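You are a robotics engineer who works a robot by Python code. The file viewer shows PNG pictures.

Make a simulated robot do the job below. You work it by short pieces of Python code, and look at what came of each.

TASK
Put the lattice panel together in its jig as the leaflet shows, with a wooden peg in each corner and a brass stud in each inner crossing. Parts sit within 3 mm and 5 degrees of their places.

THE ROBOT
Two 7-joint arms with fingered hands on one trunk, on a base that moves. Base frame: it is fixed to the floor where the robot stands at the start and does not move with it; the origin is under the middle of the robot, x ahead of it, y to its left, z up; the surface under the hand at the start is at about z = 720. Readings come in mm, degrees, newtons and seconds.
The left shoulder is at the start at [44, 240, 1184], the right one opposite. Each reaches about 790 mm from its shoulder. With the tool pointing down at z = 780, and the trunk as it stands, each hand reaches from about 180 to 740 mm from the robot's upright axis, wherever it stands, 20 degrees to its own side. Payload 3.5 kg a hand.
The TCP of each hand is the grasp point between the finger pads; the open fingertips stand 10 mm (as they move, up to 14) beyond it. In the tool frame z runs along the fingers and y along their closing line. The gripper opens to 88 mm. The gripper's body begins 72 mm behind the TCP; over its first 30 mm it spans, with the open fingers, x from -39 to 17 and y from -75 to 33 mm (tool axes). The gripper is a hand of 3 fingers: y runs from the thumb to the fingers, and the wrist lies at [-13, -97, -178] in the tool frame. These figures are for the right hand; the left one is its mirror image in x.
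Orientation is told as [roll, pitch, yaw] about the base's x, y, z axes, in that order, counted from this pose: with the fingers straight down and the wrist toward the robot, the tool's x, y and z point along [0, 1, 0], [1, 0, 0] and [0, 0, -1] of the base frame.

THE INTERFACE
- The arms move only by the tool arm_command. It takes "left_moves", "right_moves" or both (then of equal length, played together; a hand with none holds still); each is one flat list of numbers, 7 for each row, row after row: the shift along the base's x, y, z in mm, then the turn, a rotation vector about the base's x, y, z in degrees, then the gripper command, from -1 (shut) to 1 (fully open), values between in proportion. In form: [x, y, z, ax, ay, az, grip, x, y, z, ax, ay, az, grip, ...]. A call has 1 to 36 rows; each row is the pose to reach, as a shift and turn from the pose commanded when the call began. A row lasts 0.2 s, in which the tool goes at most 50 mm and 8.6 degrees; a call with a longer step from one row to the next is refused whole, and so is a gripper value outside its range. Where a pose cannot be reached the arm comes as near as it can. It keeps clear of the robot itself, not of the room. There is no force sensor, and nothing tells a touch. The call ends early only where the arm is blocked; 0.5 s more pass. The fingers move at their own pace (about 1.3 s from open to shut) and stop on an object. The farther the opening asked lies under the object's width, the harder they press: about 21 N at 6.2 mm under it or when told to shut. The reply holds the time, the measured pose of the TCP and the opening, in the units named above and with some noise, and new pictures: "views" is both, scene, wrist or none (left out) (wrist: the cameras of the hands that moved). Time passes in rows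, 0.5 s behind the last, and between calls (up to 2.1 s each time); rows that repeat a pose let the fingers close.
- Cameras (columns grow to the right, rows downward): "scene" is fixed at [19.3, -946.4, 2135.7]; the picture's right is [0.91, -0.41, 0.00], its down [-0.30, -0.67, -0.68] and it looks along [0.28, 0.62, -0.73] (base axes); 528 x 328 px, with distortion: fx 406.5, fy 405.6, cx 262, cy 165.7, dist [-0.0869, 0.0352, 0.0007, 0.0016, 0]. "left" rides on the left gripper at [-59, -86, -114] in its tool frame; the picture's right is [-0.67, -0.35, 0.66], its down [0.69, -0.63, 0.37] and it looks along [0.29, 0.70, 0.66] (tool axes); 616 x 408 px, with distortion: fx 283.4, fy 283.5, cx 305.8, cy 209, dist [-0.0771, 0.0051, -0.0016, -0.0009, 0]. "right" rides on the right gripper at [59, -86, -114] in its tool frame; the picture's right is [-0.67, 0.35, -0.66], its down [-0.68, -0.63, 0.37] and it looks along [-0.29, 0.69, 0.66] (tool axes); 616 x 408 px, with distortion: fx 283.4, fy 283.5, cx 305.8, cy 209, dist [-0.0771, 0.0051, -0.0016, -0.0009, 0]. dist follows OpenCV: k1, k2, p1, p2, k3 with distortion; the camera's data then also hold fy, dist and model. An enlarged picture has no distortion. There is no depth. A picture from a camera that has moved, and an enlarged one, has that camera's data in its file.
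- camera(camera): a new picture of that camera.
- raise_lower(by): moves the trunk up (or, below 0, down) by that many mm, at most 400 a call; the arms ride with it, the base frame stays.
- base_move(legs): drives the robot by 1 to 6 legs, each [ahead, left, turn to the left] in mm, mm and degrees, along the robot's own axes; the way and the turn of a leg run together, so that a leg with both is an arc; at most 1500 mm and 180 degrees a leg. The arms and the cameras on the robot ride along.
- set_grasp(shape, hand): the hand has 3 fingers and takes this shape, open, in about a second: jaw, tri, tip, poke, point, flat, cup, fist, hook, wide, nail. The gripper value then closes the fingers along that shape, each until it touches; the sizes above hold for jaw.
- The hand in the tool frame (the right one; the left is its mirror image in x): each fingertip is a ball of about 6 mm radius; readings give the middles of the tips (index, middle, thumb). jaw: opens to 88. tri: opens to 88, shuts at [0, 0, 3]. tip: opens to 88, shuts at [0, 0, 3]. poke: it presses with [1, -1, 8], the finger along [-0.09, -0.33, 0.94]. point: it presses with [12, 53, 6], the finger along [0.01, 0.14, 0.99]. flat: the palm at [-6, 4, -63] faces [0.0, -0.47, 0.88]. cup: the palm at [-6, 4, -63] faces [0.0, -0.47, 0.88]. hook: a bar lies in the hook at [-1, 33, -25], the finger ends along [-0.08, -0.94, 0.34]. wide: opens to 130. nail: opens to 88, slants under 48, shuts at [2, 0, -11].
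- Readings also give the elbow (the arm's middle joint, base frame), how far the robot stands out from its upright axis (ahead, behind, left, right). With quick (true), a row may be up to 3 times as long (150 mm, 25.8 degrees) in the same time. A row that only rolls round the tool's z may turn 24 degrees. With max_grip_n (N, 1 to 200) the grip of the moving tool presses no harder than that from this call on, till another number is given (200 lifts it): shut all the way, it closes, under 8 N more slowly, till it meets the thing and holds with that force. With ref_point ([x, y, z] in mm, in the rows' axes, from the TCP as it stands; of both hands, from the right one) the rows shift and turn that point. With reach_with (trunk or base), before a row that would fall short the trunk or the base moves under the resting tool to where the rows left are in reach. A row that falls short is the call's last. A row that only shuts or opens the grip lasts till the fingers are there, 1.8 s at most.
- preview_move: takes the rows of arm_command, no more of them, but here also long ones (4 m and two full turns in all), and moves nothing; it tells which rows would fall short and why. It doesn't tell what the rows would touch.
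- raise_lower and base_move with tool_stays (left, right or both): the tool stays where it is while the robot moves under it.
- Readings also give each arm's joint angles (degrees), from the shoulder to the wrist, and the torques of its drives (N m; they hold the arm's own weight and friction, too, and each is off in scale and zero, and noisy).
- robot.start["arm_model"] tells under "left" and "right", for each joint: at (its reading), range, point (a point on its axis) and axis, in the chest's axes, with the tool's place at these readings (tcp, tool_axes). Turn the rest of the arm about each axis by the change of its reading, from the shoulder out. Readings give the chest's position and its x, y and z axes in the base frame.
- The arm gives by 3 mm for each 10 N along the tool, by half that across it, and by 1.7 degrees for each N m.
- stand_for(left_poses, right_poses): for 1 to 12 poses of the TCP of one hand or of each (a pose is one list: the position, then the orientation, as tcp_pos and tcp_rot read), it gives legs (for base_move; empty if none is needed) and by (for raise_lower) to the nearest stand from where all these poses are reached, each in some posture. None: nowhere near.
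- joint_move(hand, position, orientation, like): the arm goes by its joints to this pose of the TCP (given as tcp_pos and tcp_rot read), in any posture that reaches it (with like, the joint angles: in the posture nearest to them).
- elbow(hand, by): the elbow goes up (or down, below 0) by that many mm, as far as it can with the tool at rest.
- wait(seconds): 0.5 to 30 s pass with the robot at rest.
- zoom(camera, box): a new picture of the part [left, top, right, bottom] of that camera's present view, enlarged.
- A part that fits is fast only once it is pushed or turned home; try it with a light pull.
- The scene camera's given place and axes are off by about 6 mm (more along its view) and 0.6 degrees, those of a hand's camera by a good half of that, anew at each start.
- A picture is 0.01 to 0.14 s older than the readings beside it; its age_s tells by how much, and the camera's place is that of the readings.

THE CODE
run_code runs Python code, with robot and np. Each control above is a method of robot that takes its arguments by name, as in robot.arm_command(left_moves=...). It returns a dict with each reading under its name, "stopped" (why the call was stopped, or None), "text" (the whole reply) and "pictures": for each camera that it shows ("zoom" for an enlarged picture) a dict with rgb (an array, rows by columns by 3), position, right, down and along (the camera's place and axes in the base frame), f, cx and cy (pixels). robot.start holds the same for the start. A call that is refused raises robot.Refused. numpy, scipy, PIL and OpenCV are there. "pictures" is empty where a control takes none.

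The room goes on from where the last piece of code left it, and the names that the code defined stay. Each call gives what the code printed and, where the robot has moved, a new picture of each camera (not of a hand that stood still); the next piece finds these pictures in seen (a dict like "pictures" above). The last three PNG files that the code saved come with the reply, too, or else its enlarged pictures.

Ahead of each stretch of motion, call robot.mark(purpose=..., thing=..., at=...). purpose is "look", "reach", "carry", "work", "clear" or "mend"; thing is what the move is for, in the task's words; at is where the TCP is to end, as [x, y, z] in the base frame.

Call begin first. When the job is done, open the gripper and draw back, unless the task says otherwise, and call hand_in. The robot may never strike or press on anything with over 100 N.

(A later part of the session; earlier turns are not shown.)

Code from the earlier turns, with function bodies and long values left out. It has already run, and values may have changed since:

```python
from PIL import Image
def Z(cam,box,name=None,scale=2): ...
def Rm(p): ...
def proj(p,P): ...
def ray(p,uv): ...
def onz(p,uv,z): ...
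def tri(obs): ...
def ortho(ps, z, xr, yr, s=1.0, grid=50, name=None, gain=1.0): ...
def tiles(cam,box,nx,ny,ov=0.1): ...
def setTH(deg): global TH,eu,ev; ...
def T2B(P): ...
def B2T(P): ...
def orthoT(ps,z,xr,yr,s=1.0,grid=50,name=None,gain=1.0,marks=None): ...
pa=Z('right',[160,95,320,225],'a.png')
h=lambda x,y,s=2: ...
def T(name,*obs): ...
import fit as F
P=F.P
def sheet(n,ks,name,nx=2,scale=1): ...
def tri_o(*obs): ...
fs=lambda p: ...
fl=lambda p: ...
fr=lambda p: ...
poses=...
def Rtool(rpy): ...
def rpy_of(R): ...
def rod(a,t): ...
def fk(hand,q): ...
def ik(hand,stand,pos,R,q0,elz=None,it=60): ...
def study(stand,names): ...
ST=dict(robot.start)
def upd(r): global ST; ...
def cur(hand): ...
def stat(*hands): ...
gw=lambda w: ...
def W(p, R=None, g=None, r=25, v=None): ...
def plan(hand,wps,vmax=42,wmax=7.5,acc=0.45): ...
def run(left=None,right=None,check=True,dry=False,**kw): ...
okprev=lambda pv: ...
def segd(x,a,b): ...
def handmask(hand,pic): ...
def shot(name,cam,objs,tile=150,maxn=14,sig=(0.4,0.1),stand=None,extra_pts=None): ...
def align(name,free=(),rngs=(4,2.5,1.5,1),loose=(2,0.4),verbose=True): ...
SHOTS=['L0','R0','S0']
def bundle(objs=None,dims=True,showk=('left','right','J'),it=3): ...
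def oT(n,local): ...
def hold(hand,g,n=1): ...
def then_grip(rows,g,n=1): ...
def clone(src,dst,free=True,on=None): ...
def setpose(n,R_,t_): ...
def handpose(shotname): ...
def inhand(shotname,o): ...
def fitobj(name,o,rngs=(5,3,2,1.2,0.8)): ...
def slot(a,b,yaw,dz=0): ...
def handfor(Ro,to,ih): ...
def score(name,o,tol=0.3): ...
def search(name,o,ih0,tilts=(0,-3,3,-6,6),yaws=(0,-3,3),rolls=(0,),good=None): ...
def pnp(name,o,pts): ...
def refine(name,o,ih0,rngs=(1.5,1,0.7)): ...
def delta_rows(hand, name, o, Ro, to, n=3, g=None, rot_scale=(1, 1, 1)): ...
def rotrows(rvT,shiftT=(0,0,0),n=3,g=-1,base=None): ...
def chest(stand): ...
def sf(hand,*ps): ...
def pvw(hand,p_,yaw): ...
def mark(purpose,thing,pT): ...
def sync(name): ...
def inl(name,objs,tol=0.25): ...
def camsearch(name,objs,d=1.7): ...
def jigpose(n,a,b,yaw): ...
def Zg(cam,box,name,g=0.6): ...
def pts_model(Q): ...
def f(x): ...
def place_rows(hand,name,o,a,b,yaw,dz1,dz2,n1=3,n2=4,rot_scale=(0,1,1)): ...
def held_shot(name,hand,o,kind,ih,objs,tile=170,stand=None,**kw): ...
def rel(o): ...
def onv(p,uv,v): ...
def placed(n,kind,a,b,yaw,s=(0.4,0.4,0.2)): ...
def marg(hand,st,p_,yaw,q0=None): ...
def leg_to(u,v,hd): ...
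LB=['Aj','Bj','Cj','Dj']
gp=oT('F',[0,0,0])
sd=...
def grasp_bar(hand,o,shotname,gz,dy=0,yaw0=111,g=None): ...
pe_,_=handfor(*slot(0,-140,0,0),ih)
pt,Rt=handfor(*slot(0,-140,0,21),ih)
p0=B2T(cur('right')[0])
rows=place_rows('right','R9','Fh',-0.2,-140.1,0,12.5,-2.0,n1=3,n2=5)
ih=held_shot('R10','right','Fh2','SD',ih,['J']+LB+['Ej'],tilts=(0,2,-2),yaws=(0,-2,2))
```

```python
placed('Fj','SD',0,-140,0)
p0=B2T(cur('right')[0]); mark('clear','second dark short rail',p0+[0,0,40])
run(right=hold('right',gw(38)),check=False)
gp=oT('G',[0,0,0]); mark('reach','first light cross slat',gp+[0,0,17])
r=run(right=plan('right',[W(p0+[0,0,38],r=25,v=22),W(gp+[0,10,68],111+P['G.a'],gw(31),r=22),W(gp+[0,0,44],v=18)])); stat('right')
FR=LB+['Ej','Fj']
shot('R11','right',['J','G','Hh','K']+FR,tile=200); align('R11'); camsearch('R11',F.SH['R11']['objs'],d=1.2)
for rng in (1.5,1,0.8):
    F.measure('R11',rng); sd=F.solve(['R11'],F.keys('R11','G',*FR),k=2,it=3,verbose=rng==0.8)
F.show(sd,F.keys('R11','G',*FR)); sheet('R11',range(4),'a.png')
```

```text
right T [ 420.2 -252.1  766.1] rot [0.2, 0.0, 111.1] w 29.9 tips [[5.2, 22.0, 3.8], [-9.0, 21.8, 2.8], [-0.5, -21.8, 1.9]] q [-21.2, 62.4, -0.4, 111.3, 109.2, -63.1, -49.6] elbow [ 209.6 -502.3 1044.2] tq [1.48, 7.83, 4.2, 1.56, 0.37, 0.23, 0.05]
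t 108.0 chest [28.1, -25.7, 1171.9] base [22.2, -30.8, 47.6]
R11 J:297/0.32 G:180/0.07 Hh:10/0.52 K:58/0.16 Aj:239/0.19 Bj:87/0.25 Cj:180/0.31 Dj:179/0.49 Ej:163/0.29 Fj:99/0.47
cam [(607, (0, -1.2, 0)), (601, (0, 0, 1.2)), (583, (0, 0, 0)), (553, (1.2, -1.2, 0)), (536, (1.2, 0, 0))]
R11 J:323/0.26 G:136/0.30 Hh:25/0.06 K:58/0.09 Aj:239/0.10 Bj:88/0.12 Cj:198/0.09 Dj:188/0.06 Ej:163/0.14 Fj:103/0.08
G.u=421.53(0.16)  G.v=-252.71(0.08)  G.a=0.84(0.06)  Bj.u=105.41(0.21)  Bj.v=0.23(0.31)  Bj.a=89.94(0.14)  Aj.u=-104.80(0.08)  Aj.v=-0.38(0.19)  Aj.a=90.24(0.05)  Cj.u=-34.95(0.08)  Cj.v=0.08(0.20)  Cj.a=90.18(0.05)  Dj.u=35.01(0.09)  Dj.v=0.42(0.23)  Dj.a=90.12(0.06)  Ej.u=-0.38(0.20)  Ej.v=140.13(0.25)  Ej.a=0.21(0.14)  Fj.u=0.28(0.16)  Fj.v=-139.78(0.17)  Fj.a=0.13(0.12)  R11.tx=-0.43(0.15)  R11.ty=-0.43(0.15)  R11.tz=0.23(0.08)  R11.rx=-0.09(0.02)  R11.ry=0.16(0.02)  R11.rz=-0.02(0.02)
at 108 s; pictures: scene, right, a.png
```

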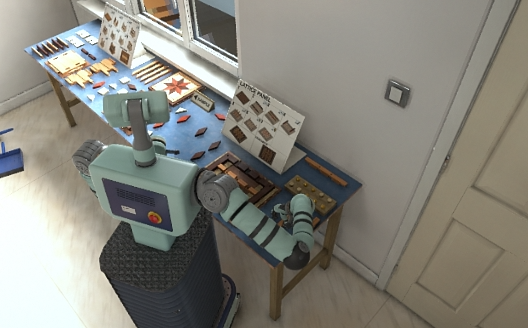

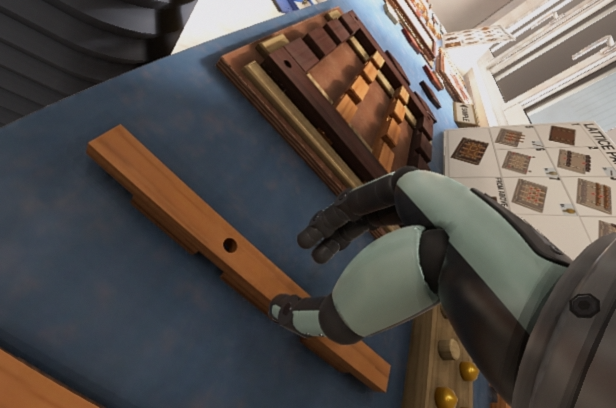

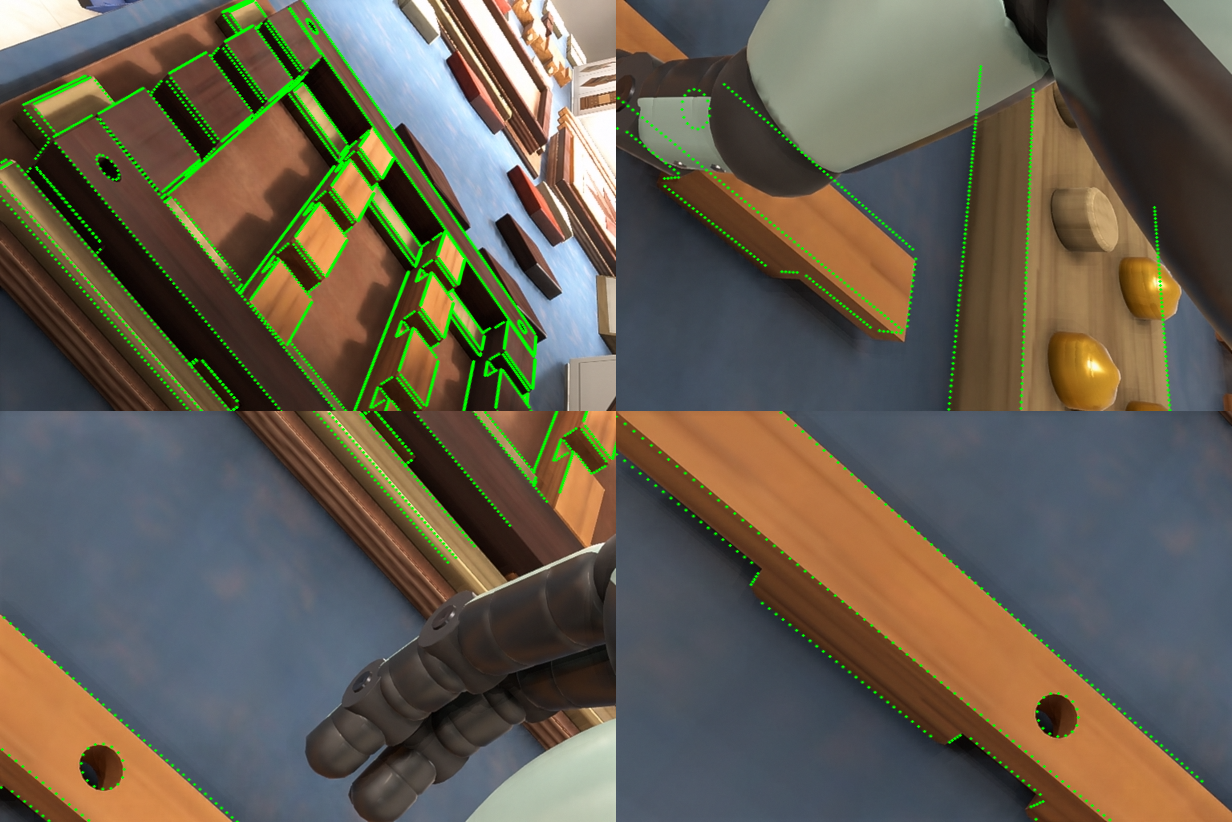

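```python
P['G.a']=0; P['G.v']=-253; fitobj('R11','G',rngs=(3,2,1.2,0.8))
ih=grasp_bar('right','G','R11',17,dy=0)
assert 8<ST['right_gripper_width']<20 and abs(ih[1][2]-17)<2
pe_,_=handfor(*slot(0,70,0,0),ih); mark('carry','first light cross slat',pe_)
pt,Rt=handfor(*slot(0,70,0,22),ih); p0=B2T(cur('right')[0])
rows=plan('right',[W(p0+[0,0,60],r=28,v=20),W(pt+[0,0,25],Rt,r=24),W(pt,v=14)])
r=run(right=rows); stat('right')
ih=held_shot('R12','right','Gh','SL',ih,['J']+FR,tilts=(0,2,-2),yaws=(0,-2,2,-4,4))
```

```text
R11 J:323/0.26 G:174/0.02 Hh:25/0.06 K:58/0.09 Aj:239/0.10 Bj:88/0.12 Cj:199/0.10 Dj:188/0.06 Ej:163/0.14 Fj:103/0.08
G.u=421.47(0.10)  G.v=-253.48(0.04)  G.a=0.17(0.03)
[ 421.5 -253.5  738.2]
right T [ 423.1 -255.   737.1] rot [0.4, 0.1, 111.1] w 14.8 tips [[3.5, 11.6, 2.8], [-9.8, 11.8, 3.1], [1.1, -14.3, 2.1]] q [-18.9, 59.2, -3.2, 106.6, 107.9, -63.0, -53.4] elbow [ 207.4 -490.3 1022.1] tq [1.61, 8.15, 4.66, 2.06, 0.56, 0.18, 0.0]
t 110.3 chest [28.2, -25.8, 1171.8] base [22.2, -30.8, 47.6]
[(154.0, (0, 0, 0)), (153.0, (0, 0, 1.5)), (53.0, (0, 0, -1.5))]
R11g Gg:159/0.03
Gg.u=420.71(0.73)  Gg.v=-256.60(0.72)  Gg.a=-1.23(0.16)  Gg.z=0.32(0.67)  Gg.rx=-1.09(0.31)  Gg.ry=-0.13(0.18)  R11g.tx=0.00(0.60)  R11g.ty=-0.00(0.60)  R11g.tz=0.00(0.60)  R11g.rx=0.00(0.15)  R11g.ry=0.00(0.15)  R11g.rz=0.00(0.15)
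in hand [ 2.3 -1.6 15.6] [ 1.1 -0.1  1.4]
right T [431.9 124.7 773. ] rot [0.2, -0.9, 112.6] w 13.3 tips [[4.7, 12.3, 2.7], [-8.9, 13.0, 3.1], [0.1, -15.5, 3.0]] q [33.4, 26.8, -39.4, 96.5, 69.9, -73.2, 1.2] elbow [ 353.8 -246.5  931.8] tq [8.87, 1.7, 3.91, 3.34, 0.26, 0.54, 0.06]
t 113.9 chest [28.4, -23.6, 1171.0] base [22.2, -30.8, 47.6]
cam [(297, (0, 0, 0)), (254, (0, 0, 1.7)), (185, (0, -1.7, 0)), (177, (0, 1.7, 0)), (168, (1.7, 0, 0))]
[(160.0, (0, 0, 0)), (160.0, (0, 0, -2)), (160.0, (0, 2, 0)), (160.0, (0, -2, 2)), (155.0, (0, -2, 0)), (152.0, (0, 2, -2))]
R12 J:47/0.28 Aj:107/0.13 Bj:36/0.10 Cj:146/0.07 Dj:65/0.07 Ej:97/0.05 Gh:170/0.03
Gh.u=431.24(0.09)  Gh.v=122.48(0.12)  Gh.a=0.55(0.06)  Gh.z=22.88(0.14)  Gh.rx=0.03(0.26)  Gh.ry=-0.69(0.09)  R12.tx=-0.13(0.16)  R12.ty=0.12(0.13)  R12.tz=-0.28(0.06)  R12.rx=0.12(0.04)  R12.ry=0.15(0.05)  R12.rz=-0.02(0.02)
in hand [ 0.7 -2.6 17.2] [ 0.1 -0.3 -0.3]
Gh in jig: a 0.54 b 70.69 dz 22.88 | roll 0.03 tilt -0.69 yaw 0.45
at 114 s; pictures: scene, right, a.png
```

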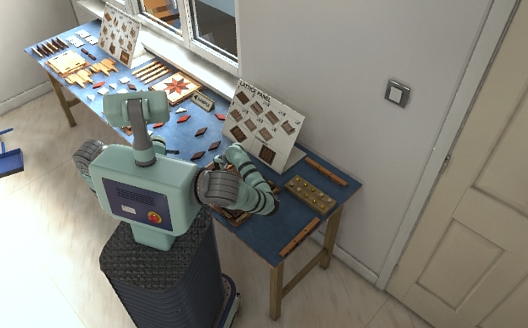

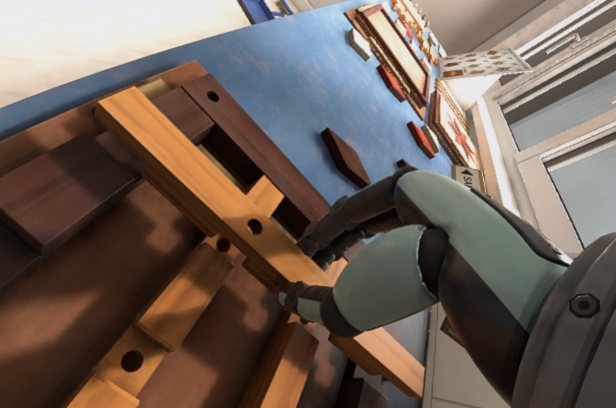

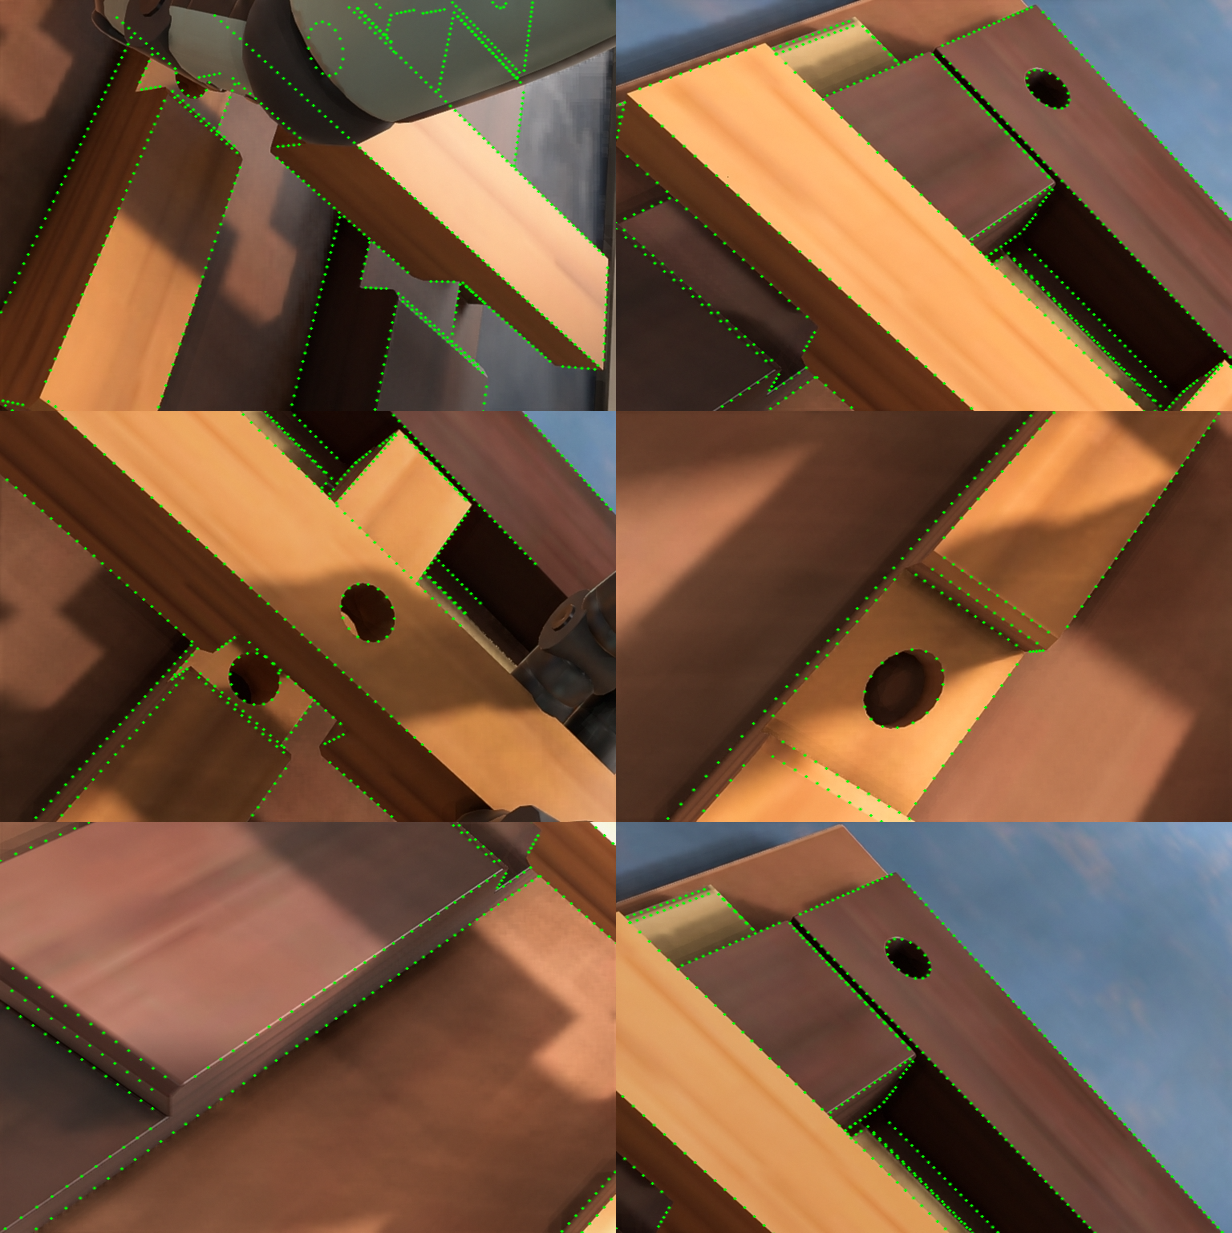

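```python
rows=place_rows('right','R12','Gh',0,70,0,12.5,-2.2,n1=3,n2=5); print(rows[-1])
r=run(right=rows); stat('right')
ih=held_shot('R13','right','Gh2','SL',ih,['J']+FR,tilts=(0,2,-2),yaws=(0,-2,2))
```

```text
[ -0.   -0.8 -25.1  -0.2   0.6  -0.4  -1. ]
right T [432.6 125.3 748.8] rot [0.9, -1.1, 112.1] w 13.5 tips [[4.7, 12.3, 2.7], [-8.9, 13.0, 3.1], [0.1, -15.5, 3.0]] q [32.3, 25.6, -39.8, 92.5, 68.9, -69.5, -2.5] elbow [ 347.  -244.8  928.1] tq [7.48, 1.65, 2.73, 1.54, -0.05, -0.14, -0.04]
t 115.7 chest [28.0, -24.1, 1171.1] base [22.2, -30.8, 47.6]
cam [(300, (0, 0, 0)), (245, (0, 1.7, 0)), (216, (0, 0, 1.7)), (214, (0, -1.7, 0)), (171, (1.7, 0, 0))]
[(134.0, (0, 0, 0)), (134.0, (0, -2, 0)), (133.0, (0, 0, -2)), (132.0, (0, 0, 2)), (125.0, (0, -2, 2)), (119.0, (0, 2, 0))]
R13 J:87/0.29 Aj:102/0.10 Bj:51/0.11 Cj:138/0.09 Dj:31/0.05 Ej:97/0.04 Gh2:123/0.02
Gh2.u=430.98(0.09)  Gh2.v=122.15(0.17)  Gh2.a=0.23(0.08)  Gh2.z=-0.07(0.15)  Gh2.rx=0.50(0.33)  Gh2.ry=-0.13(0.10)  R13.tx=0.18(0.12)  R13.ty=0.53(0.11)  R13.tz=-0.02(0.05)  R13.rx=0.17(0.04)  R13.ry=0.18(0.04)  R13.rz=-0.02(0.02)
in hand [ 2.  -3.7 16. ] [-0.2 -0.1 -0.2]
Gh2 in jig: a 0.28 b 70.35 dz -0.07 | roll 0.50 tilt -0.13 yaw 0.13
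at 116 s; pictures: scene, right, a.png
```

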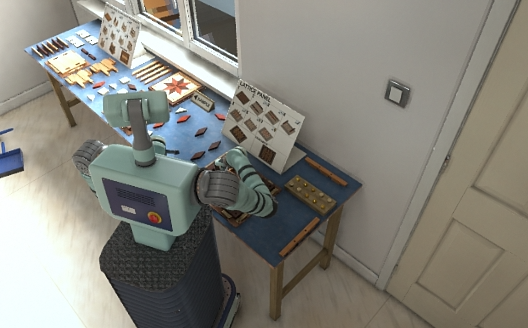

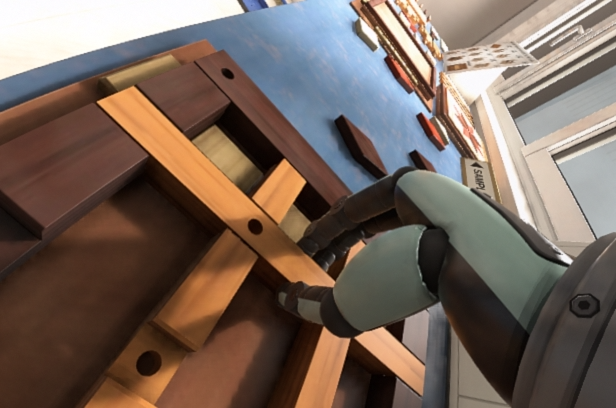

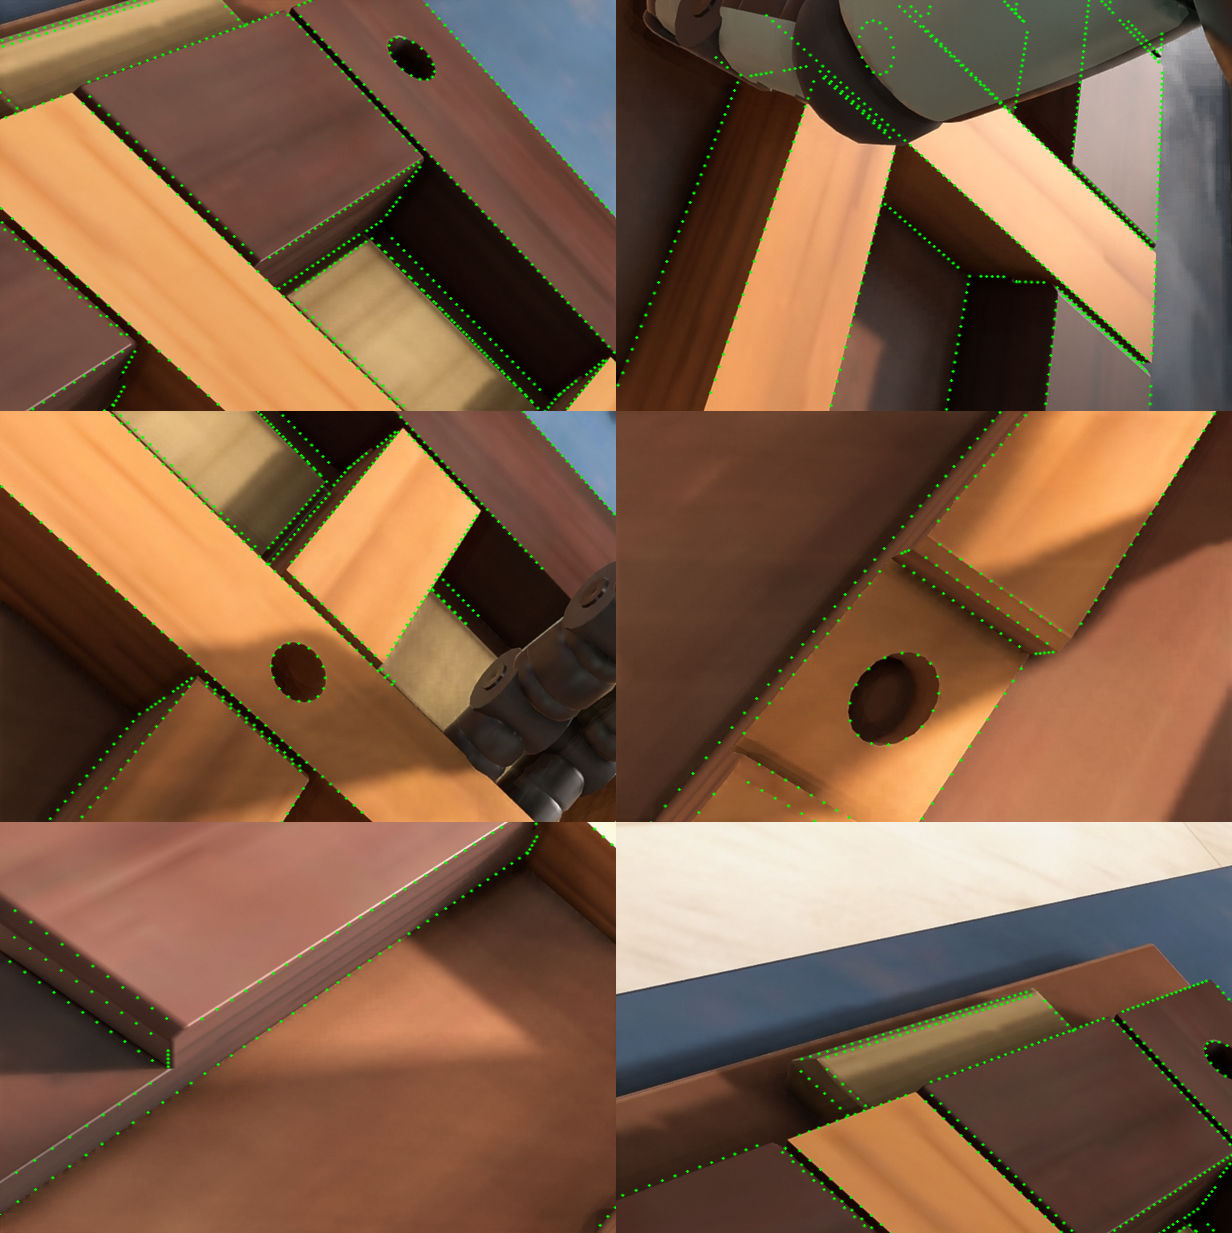

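```python
placed('Gj','SL',0.1,70.2,0.1); FR=FR+['Gj']
p0=B2T(cur('right')[0]); mark('clear','first light cross slat',p0+[0,0,40])
run(right=hold('right',gw(30)),check=False)
gp=oT('Hh',[0,0,0]); mark('reach','second light cross slat',gp+[0,0,16])
r=run(right=plan('right',[W(p0+[0,0,46],r=28,v=24),W(gp+[0,10,74],111+P['Hh.a'],gw(31),r=26),W(gp+[0,0,44],v=18)])); stat('right')
shot('R14','right',['Hh','K','Aj','Fj','Cj'],tile=200); fitobj('R14','Hh',rngs=(3,2,1.2,0.8)); sheet('R14',range(4),'a.png')
```

```text
right T [ 437.  -350.4  765.2] rot [0.2, -0.1, 112.5] w 31.9 tips [[4.8, 20.6, 2.8], [-8.8, 21.6, 2.8], [0.0, -21.5, 2.2]] q [-26.8, 64.0, 8.8, 96.6, 127.1, -73.3, -68.3] elbow [ 197.8 -512.4 1060.2] tq [0.09, 8.83, 4.57, 1.22, 0.47, 0.12, 0.01]
t 121.1 chest [28.3, -26.1, 1169.7] base [22.2, -30.8, 47.6]
R14 Hh:192/0.04 K:47/0.67 Aj:124/0.52 Fj:62/0.47 Cj:91/0.52
Hh.u=438.20(0.10)  Hh.v=-352.27(0.04)  Hh.a=1.75(0.03)
at 121 s; pictures: scene, right, a.png
```

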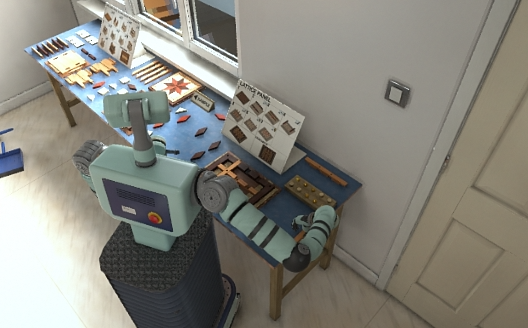

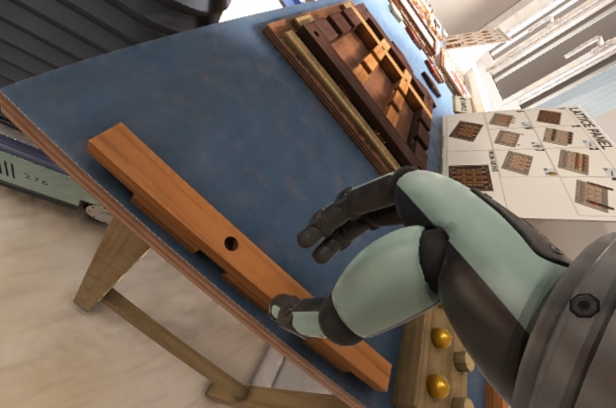

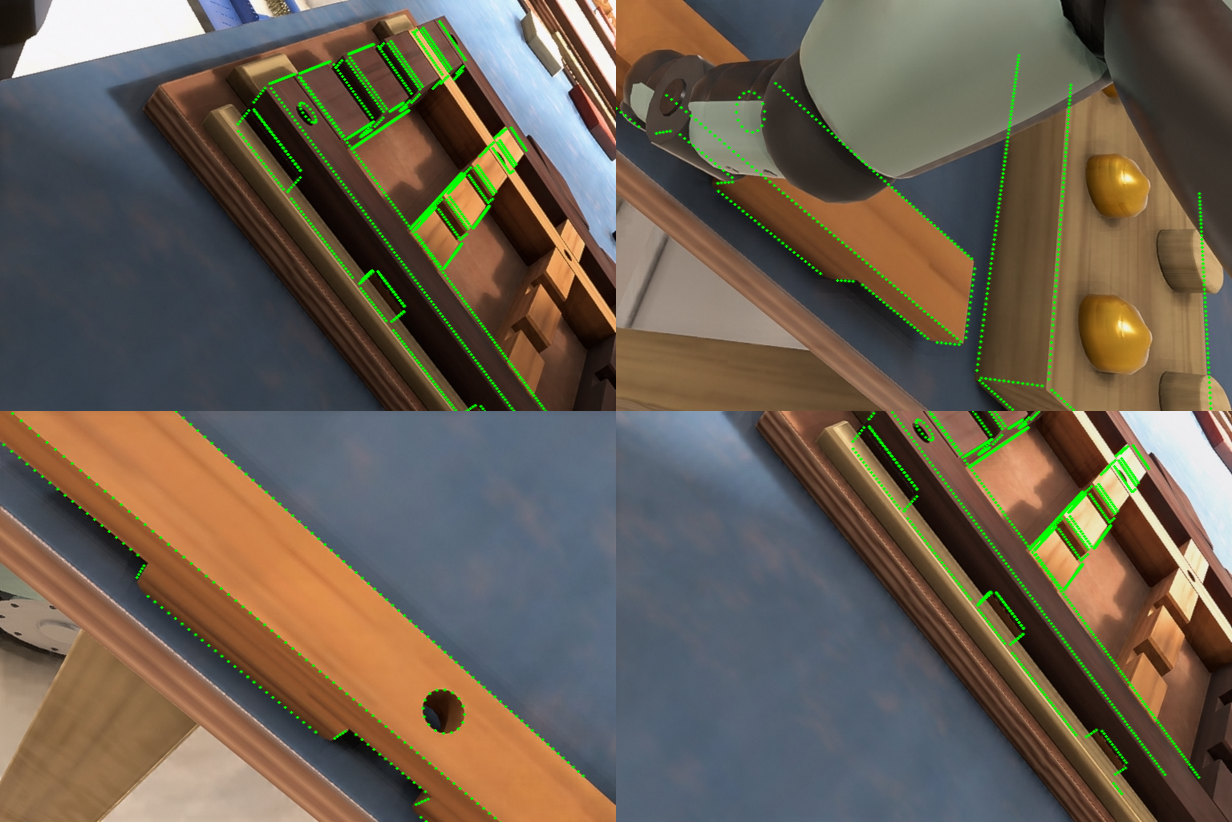

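```python
stud_pics=[Z('right',[410,300,500,408])]; stud_shot='R14'
Image.fromarray(stud_pics[0]['rgb']).resize((1232,822),Image.LANCZOS).save('b.png')
ih=grasp_bar('right','Hh','R14',15.5,dy=0)
assert 8<ST['right_gripper_width']<20 and abs(ih[1][2]-15.5)<2.5
pe_,_=handfor(*slot(0,0,0,0),ih); mark('carry','second light cross slat',pe_)
pt,Rt=handfor(*slot(0,0,0,22),ih); p0=B2T(cur('right')[0])
rows=plan('right',[W(p0+[0,0,60],r=28,v=20),W(pt+[0,0,25],Rt,r=24),W(pt,v=14)])
r=run(right=rows); stat('right')
ih=held_shot('R15','right','Hhh','SL',ih,['J']+FR,tilts=(0,2,-2),yaws=(0,-2,2,-4,4))
```

```text
[ 438.2 -352.3  736.7]
right T [ 439.1 -351.7  734.6] rot [0.1, 0.1, 113.1] w 14.2 tips [[4.8, 11.8, 3.3], [-9.0, 11.9, 3.6], [0.2, -14.9, 2.2]] q [-23.1, 60.9, 5.4, 92.0, 124.7, -73.5, -71.5] elbow [ 195.7 -503.1 1039.7] tq [0.11, 9.77, 4.88, 1.36, 0.5, 0.04, 0.09]
t 123.8 chest [28.4, -26.2, 1169.7] base [22.2, -30.8, 47.6]
[(148.0, (0, 0, 0)), (148.0, (0, 0, 1.5)), (44.0, (0, 0, -1.5))]
R14g Hhg:155/0.03
Hhg.u=437.93(0.73)  Hhg.v=-354.20(0.72)  Hhg.a=0.93(0.16)  Hhg.z=-0.81(0.67)  Hhg.rx=-0.94(0.31)  Hhg.ry=0.03(0.18)  R14g.tx=0.00(0.60)  R14g.ty=-0.00(0.60)  R14g.tz=0.00(0.60)  R14g.rx=0.00(0.15)  R14g.ry=0.00(0.15)  R14g.rz=0.00(0.15)
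in hand [ 1.3 -2.4 14.2] [0.9 0.  0.8]
right T [432.7  53.7 770.4] rot [0.0, -0.7, 112.2] w 12.9 tips [[4.7, 12.2, 3.0], [-9.0, 11.9, 3.6], [0.2, -14.9, 2.2]] q [25.7, 36.9, -36.6, 105.8, 73.4, -71.2, -1.6] elbow [ 342.  -312.6  937.8] tq [7.65, 3.45, 4.19, 3.31, 0.22, 0.46, -0.02]
t 127.4 chest [27.5, -24.9, 1171.3] base [22.2, -30.8, 47.6]
cam [(415, (0, 0, 0)), (340, (0, 1.7, 0)), (294, (0, 0, 1.7)), (244, (-1.7, 0, 0)), (244, (0, 0, -1.7))]
[(161.0, (0, -2, 0)), (161.0, (0, -2, 2)), (155.0, (0, 0, 0)), (155.0, (0, 0, -2)), (155.0, (0, 2, -2)), (154.0, (0, 0, 2))]
R15 J:78/0.29 Aj:156/0.14 Bj:38/0.08 Cj:188/0.08 Dj:60/0.03 Ej:114/0.06 Gj:96/0.15 Hhh:172/0.02
Hhh.u=431.97(0.08)  Hhh.v=52.57(0.12)  Hhh.a=-0.72(0.06)  Hhh.z=22.66(0.14)  Hhh.rx=-0.65(0.25)  Hhh.ry=-0.99(0.09)  R15.tx=0.14(0.12)  R15.ty=-0.71(0.09)  R15.tz=0.07(0.05)  R15.rx=-0.01(0.02)  R15.ry=0.27(0.03)  R15.rz=-0.06(0.02)
in hand [ 0.9 -2.1 15.3] [ 0.7 -0.7  0.7]
Hhh in jig: a 1.14 b 0.77 dz 22.66 | roll -0.65 tilt -0.99 yaw -0.83
at 127 s; pictures: scene, right, b.png, a.png
```

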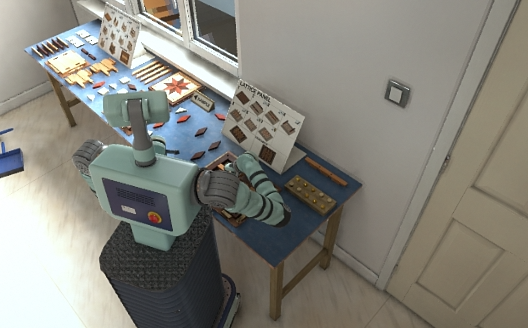

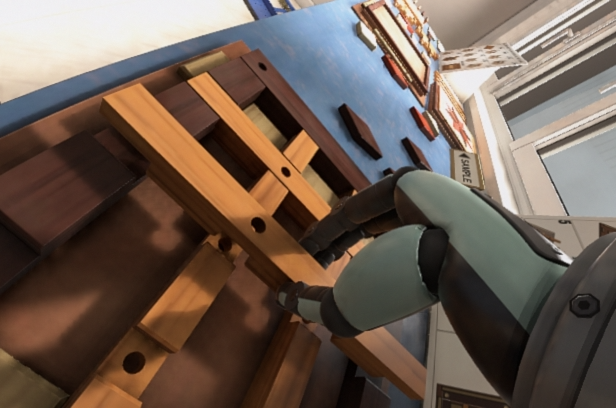

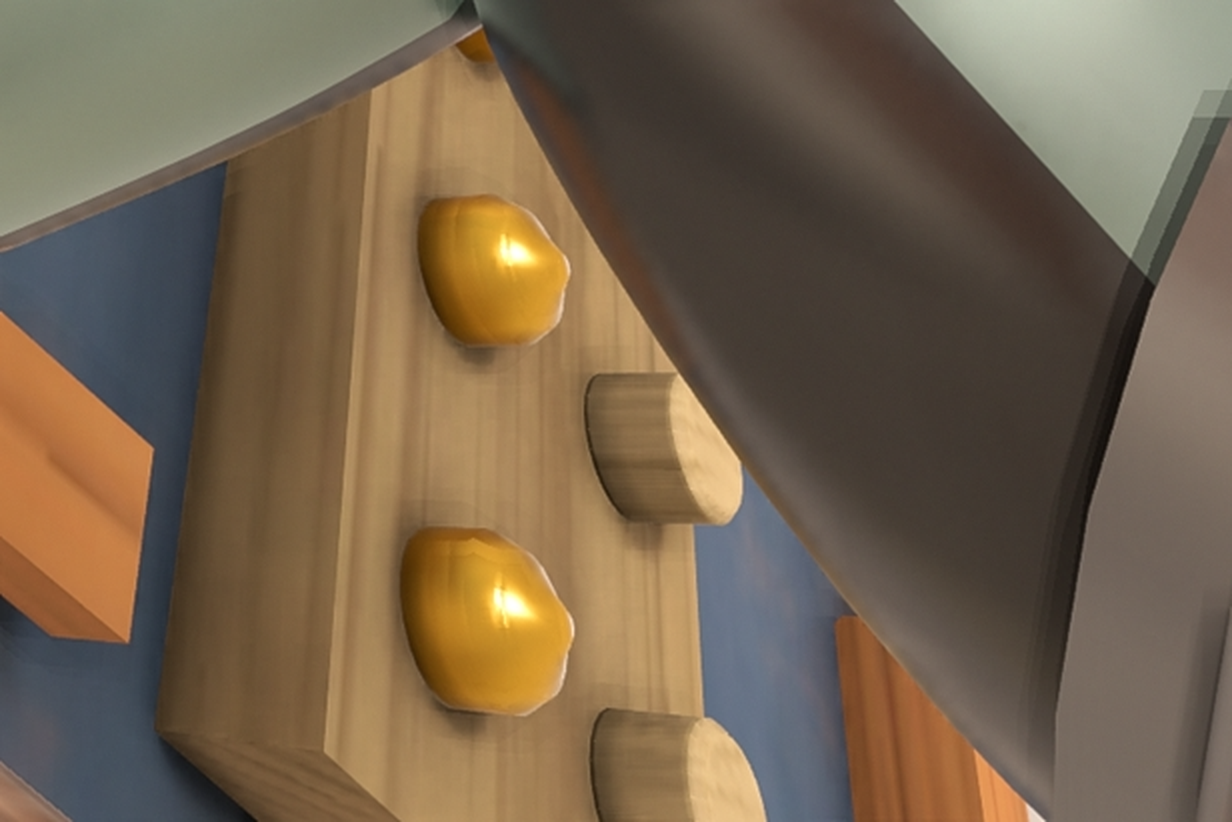

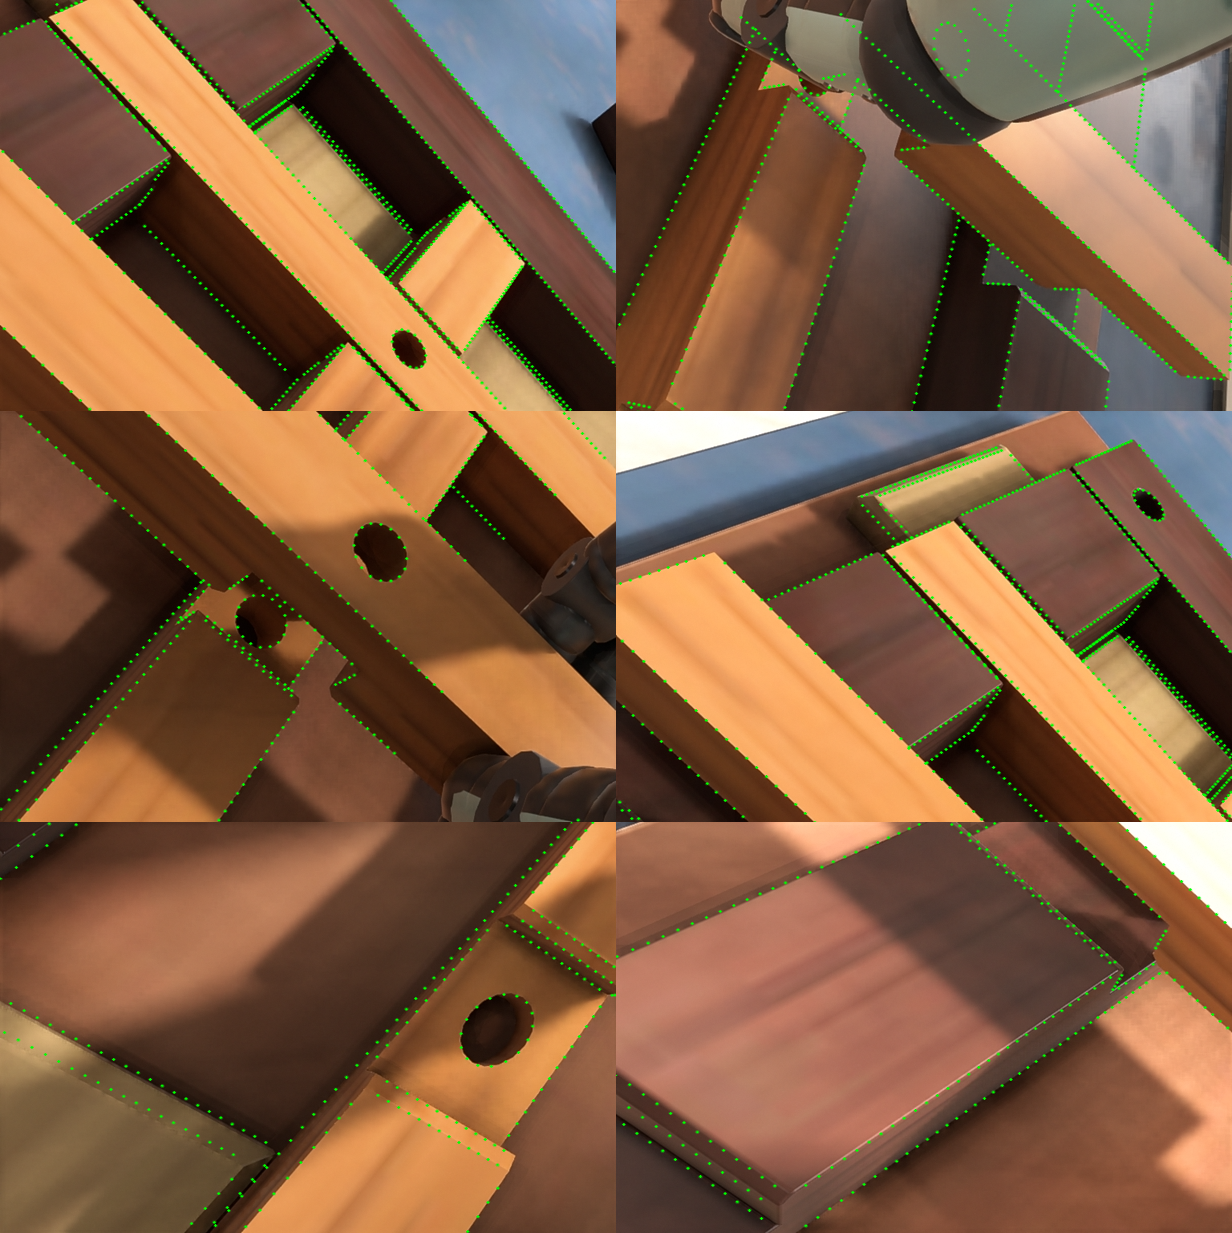

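```python
rows=place_rows('right','R15','Hhh',0,0,0,12.5,-2.2,n1=3,n2=5); print(rows[-1])
r=run(right=rows); stat('right')
ih=held_shot('R16','right','Hh2','SL',ih,['J']+FR,tilts=(0,2,-2),yaws=(0,-2,2))
for z_ in (737,800): print(pvw('right',[794,-200,z_],21))
stand_now=(9.7,-36.8,26.6,-15)
poses['I']=('right',[794,-200,737],21);poses['Ihov']=('right',[794,-200,790],21)
for dz in (-15,-50,-80): study(stand_now[:3]+(dz,),['I','Ihov'])
```

```text
[ -0.6  -1.  -24.9  -0.4   0.9   0.8  -1. ]
right T [430.4  53.3 748.1] rot [0.7, -0.8, 112.7] w 12.7 tips [[4.7, 12.2, 3.0], [-11.1, 12.5, 3.1], [-0.2, -13.9, 2.0]] q [24.7, 35.6, -37.4, 101.9, 73.2, -68.1, -6.3] elbow [ 336.1 -309.   935.1] tq [7.15, 4.09, 3.77, 1.96, 0.11, 0.03, 0.0]
t 129.3 chest [28.3, -25.1, 1172.1] base [22.2, -30.8, 47.6]
cam [(430, (0, 1.7, 0)), (331, (0, 0, 0)), (295, (0, -1.7, 0)), (286, (0, 0, 1.7)), (265, (1.7, 1.7, 0))]
[(128.0, (0, 0, 0)), (128.0, (0, 0, -2)), (128.0, (0, 0, 2)), (128.0, (0, -2, 0)), (127.0, (0, -2, 2)), (106.0, (0, 2, 0))]
R16 J:67/0.18 Aj:156/0.07 Bj:49/0.17 Cj:179/0.06 Dj:31/0.04 Ej:105/0.09 Gj:94/0.05 Hh2:131/0.02
Hh2.u=430.98(0.09)  Hh2.v=51.85(0.15)  Hh2.a=0.21(0.08)  Hh2.z=0.01(0.16)  Hh2.rx=-0.14(0.29)  Hh2.ry=0.04(0.09)  R16.tx=1.43(0.09)  R16.ty=-0.27(0.08)  R16.tz=0.89(0.05)  R16.rx=0.04(0.02)  R16.ry=-0.02(0.03)  R16.rz=0.07(0.02)
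in hand [ 0.2 -3.  15.3] [-0.6  0.  -0.4]
Hh2 in jig: a 0.15 b 0.06 dz 0.01 | roll -0.14 tilt 0.04 yaw 0.11
every row is in reach
every row is in reach
stand (9.7, -36.8, 26.6, -15)
  I          err   0.1 [ 50.  36. -12.  27.  42. -44.  29.] elbow [ 429. -246. 1014.] wrist(chest) [ 554. -466. -191.]
  Ihov       err   0.0 [ 44.  39.  -6.  45.  42. -61.  37.] elbow [ 419. -275. 1005.] wrist(chest) [ 548. -466. -138.]
stand (9.7, -36.8, 26.6, -50)
  I          err   0.0 [ 43.  40.  -6.  48.  41. -60.  38.] elbow [ 421. -279.  957.] wrist(chest) [ 543. -466. -134.]
  Ihov       err   0.0 [ 42.  41.  -0.  58.  44. -72.  42.] elbow [ 420. -289.  960.] wrist(chest) [ 535. -466.  -82.]
stand (9.7, -36.8, 26.6, -80)
  I          err   0.0 [ 41.  41.  -1.  59.  43. -69.  42.] elbow [ 421. -291.  919.] wrist(chest) [ 531. -466.  -86.]
  Ihov       err   0.0 [ 42.  42.   4.  67.  47. -81.  44.] elbow [ 425. -295.  926.] wrist(chest) [ 520. -466.  -35.]
at 129 s; pictures: scene, right, a.png
```

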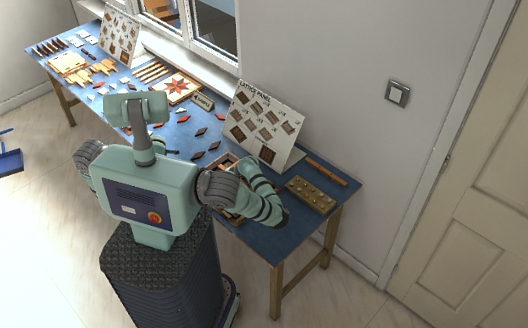

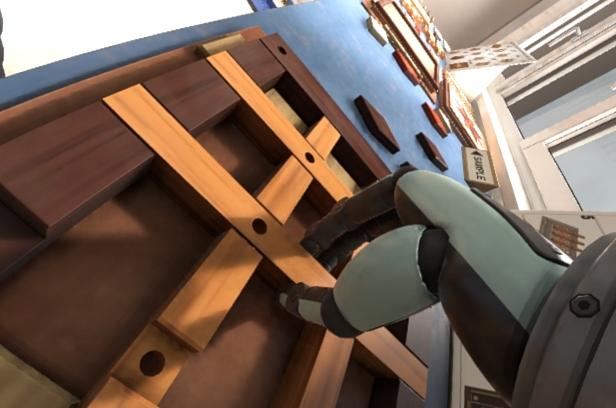

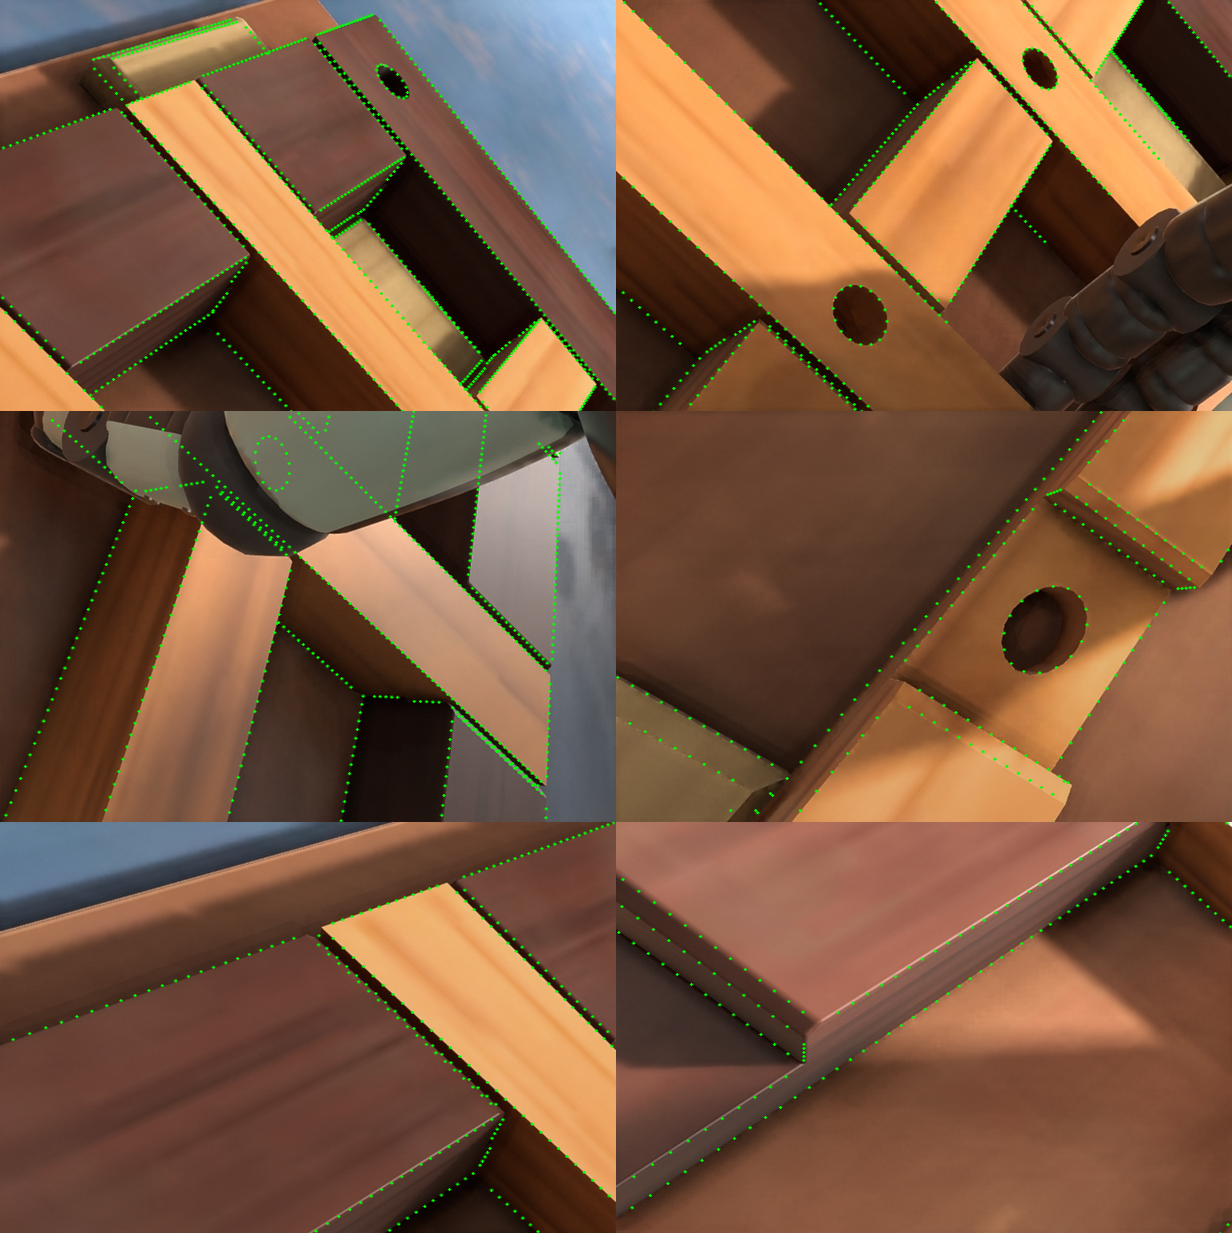

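```python
placed('Hj','SL',0.1,0,0.1); FR=FR+['Hj']
print('table back corner',B2T(onz(fr(pa),h(1086,182),721)))
p0=B2T(cur('right')[0]); mark('clear','second light cross slat',p0+[0,0,40])
run(right=hold('right',gw(30)),check=False)
gp=oT('I',[0,0,0]); print(gp); mark('reach','third light cross slat',gp+[0,0,17])
r=run(right=plan('right',[W(p0+[0,0,48],r=26,v=24),W([570,-140,815],62,r=90),W(gp+[-8,0,78],21,gw(30),r=22),W(gp+[-2,0,46],v=18)])); stat('right')
shot('R17','right',['I'],tile=200); fitobj('R17','I',rngs=(4,3,2,1.2,0.8)); sheet('R17',range(min(4,len(F.SH['R17']['pics']))),'a.png')
```

```text
table back corner [ 863.7 -364.   721. ]
[ 793.7 -200.7  721.2]
right T [ 791.  -200.7  767.7] rot [0.1, -0.1, 21.3] w 30.2 tips [[4.2, 21.1, 3.1], [-8.1, 20.7, 2.9], [-0.5, -21.6, 2.0]] q [44.5, 40.1, -13.6, 42.4, 44.5, -54.6, 37.8] elbow [ 420.7 -277.1 1009. ] tq [12.01, 9.11, 3.13, 3.02, 0.09, 0.29, 0.02]
t 135.3 chest [29.2, -25.0, 1171.0] base [22.2, -30.8, 47.6]
R17 I:179/0.03
I.u=794.40(0.04)  I.v=-201.14(0.09)  I.a=89.96(0.03)
at 135 s; pictures: scene, right, a.png
```

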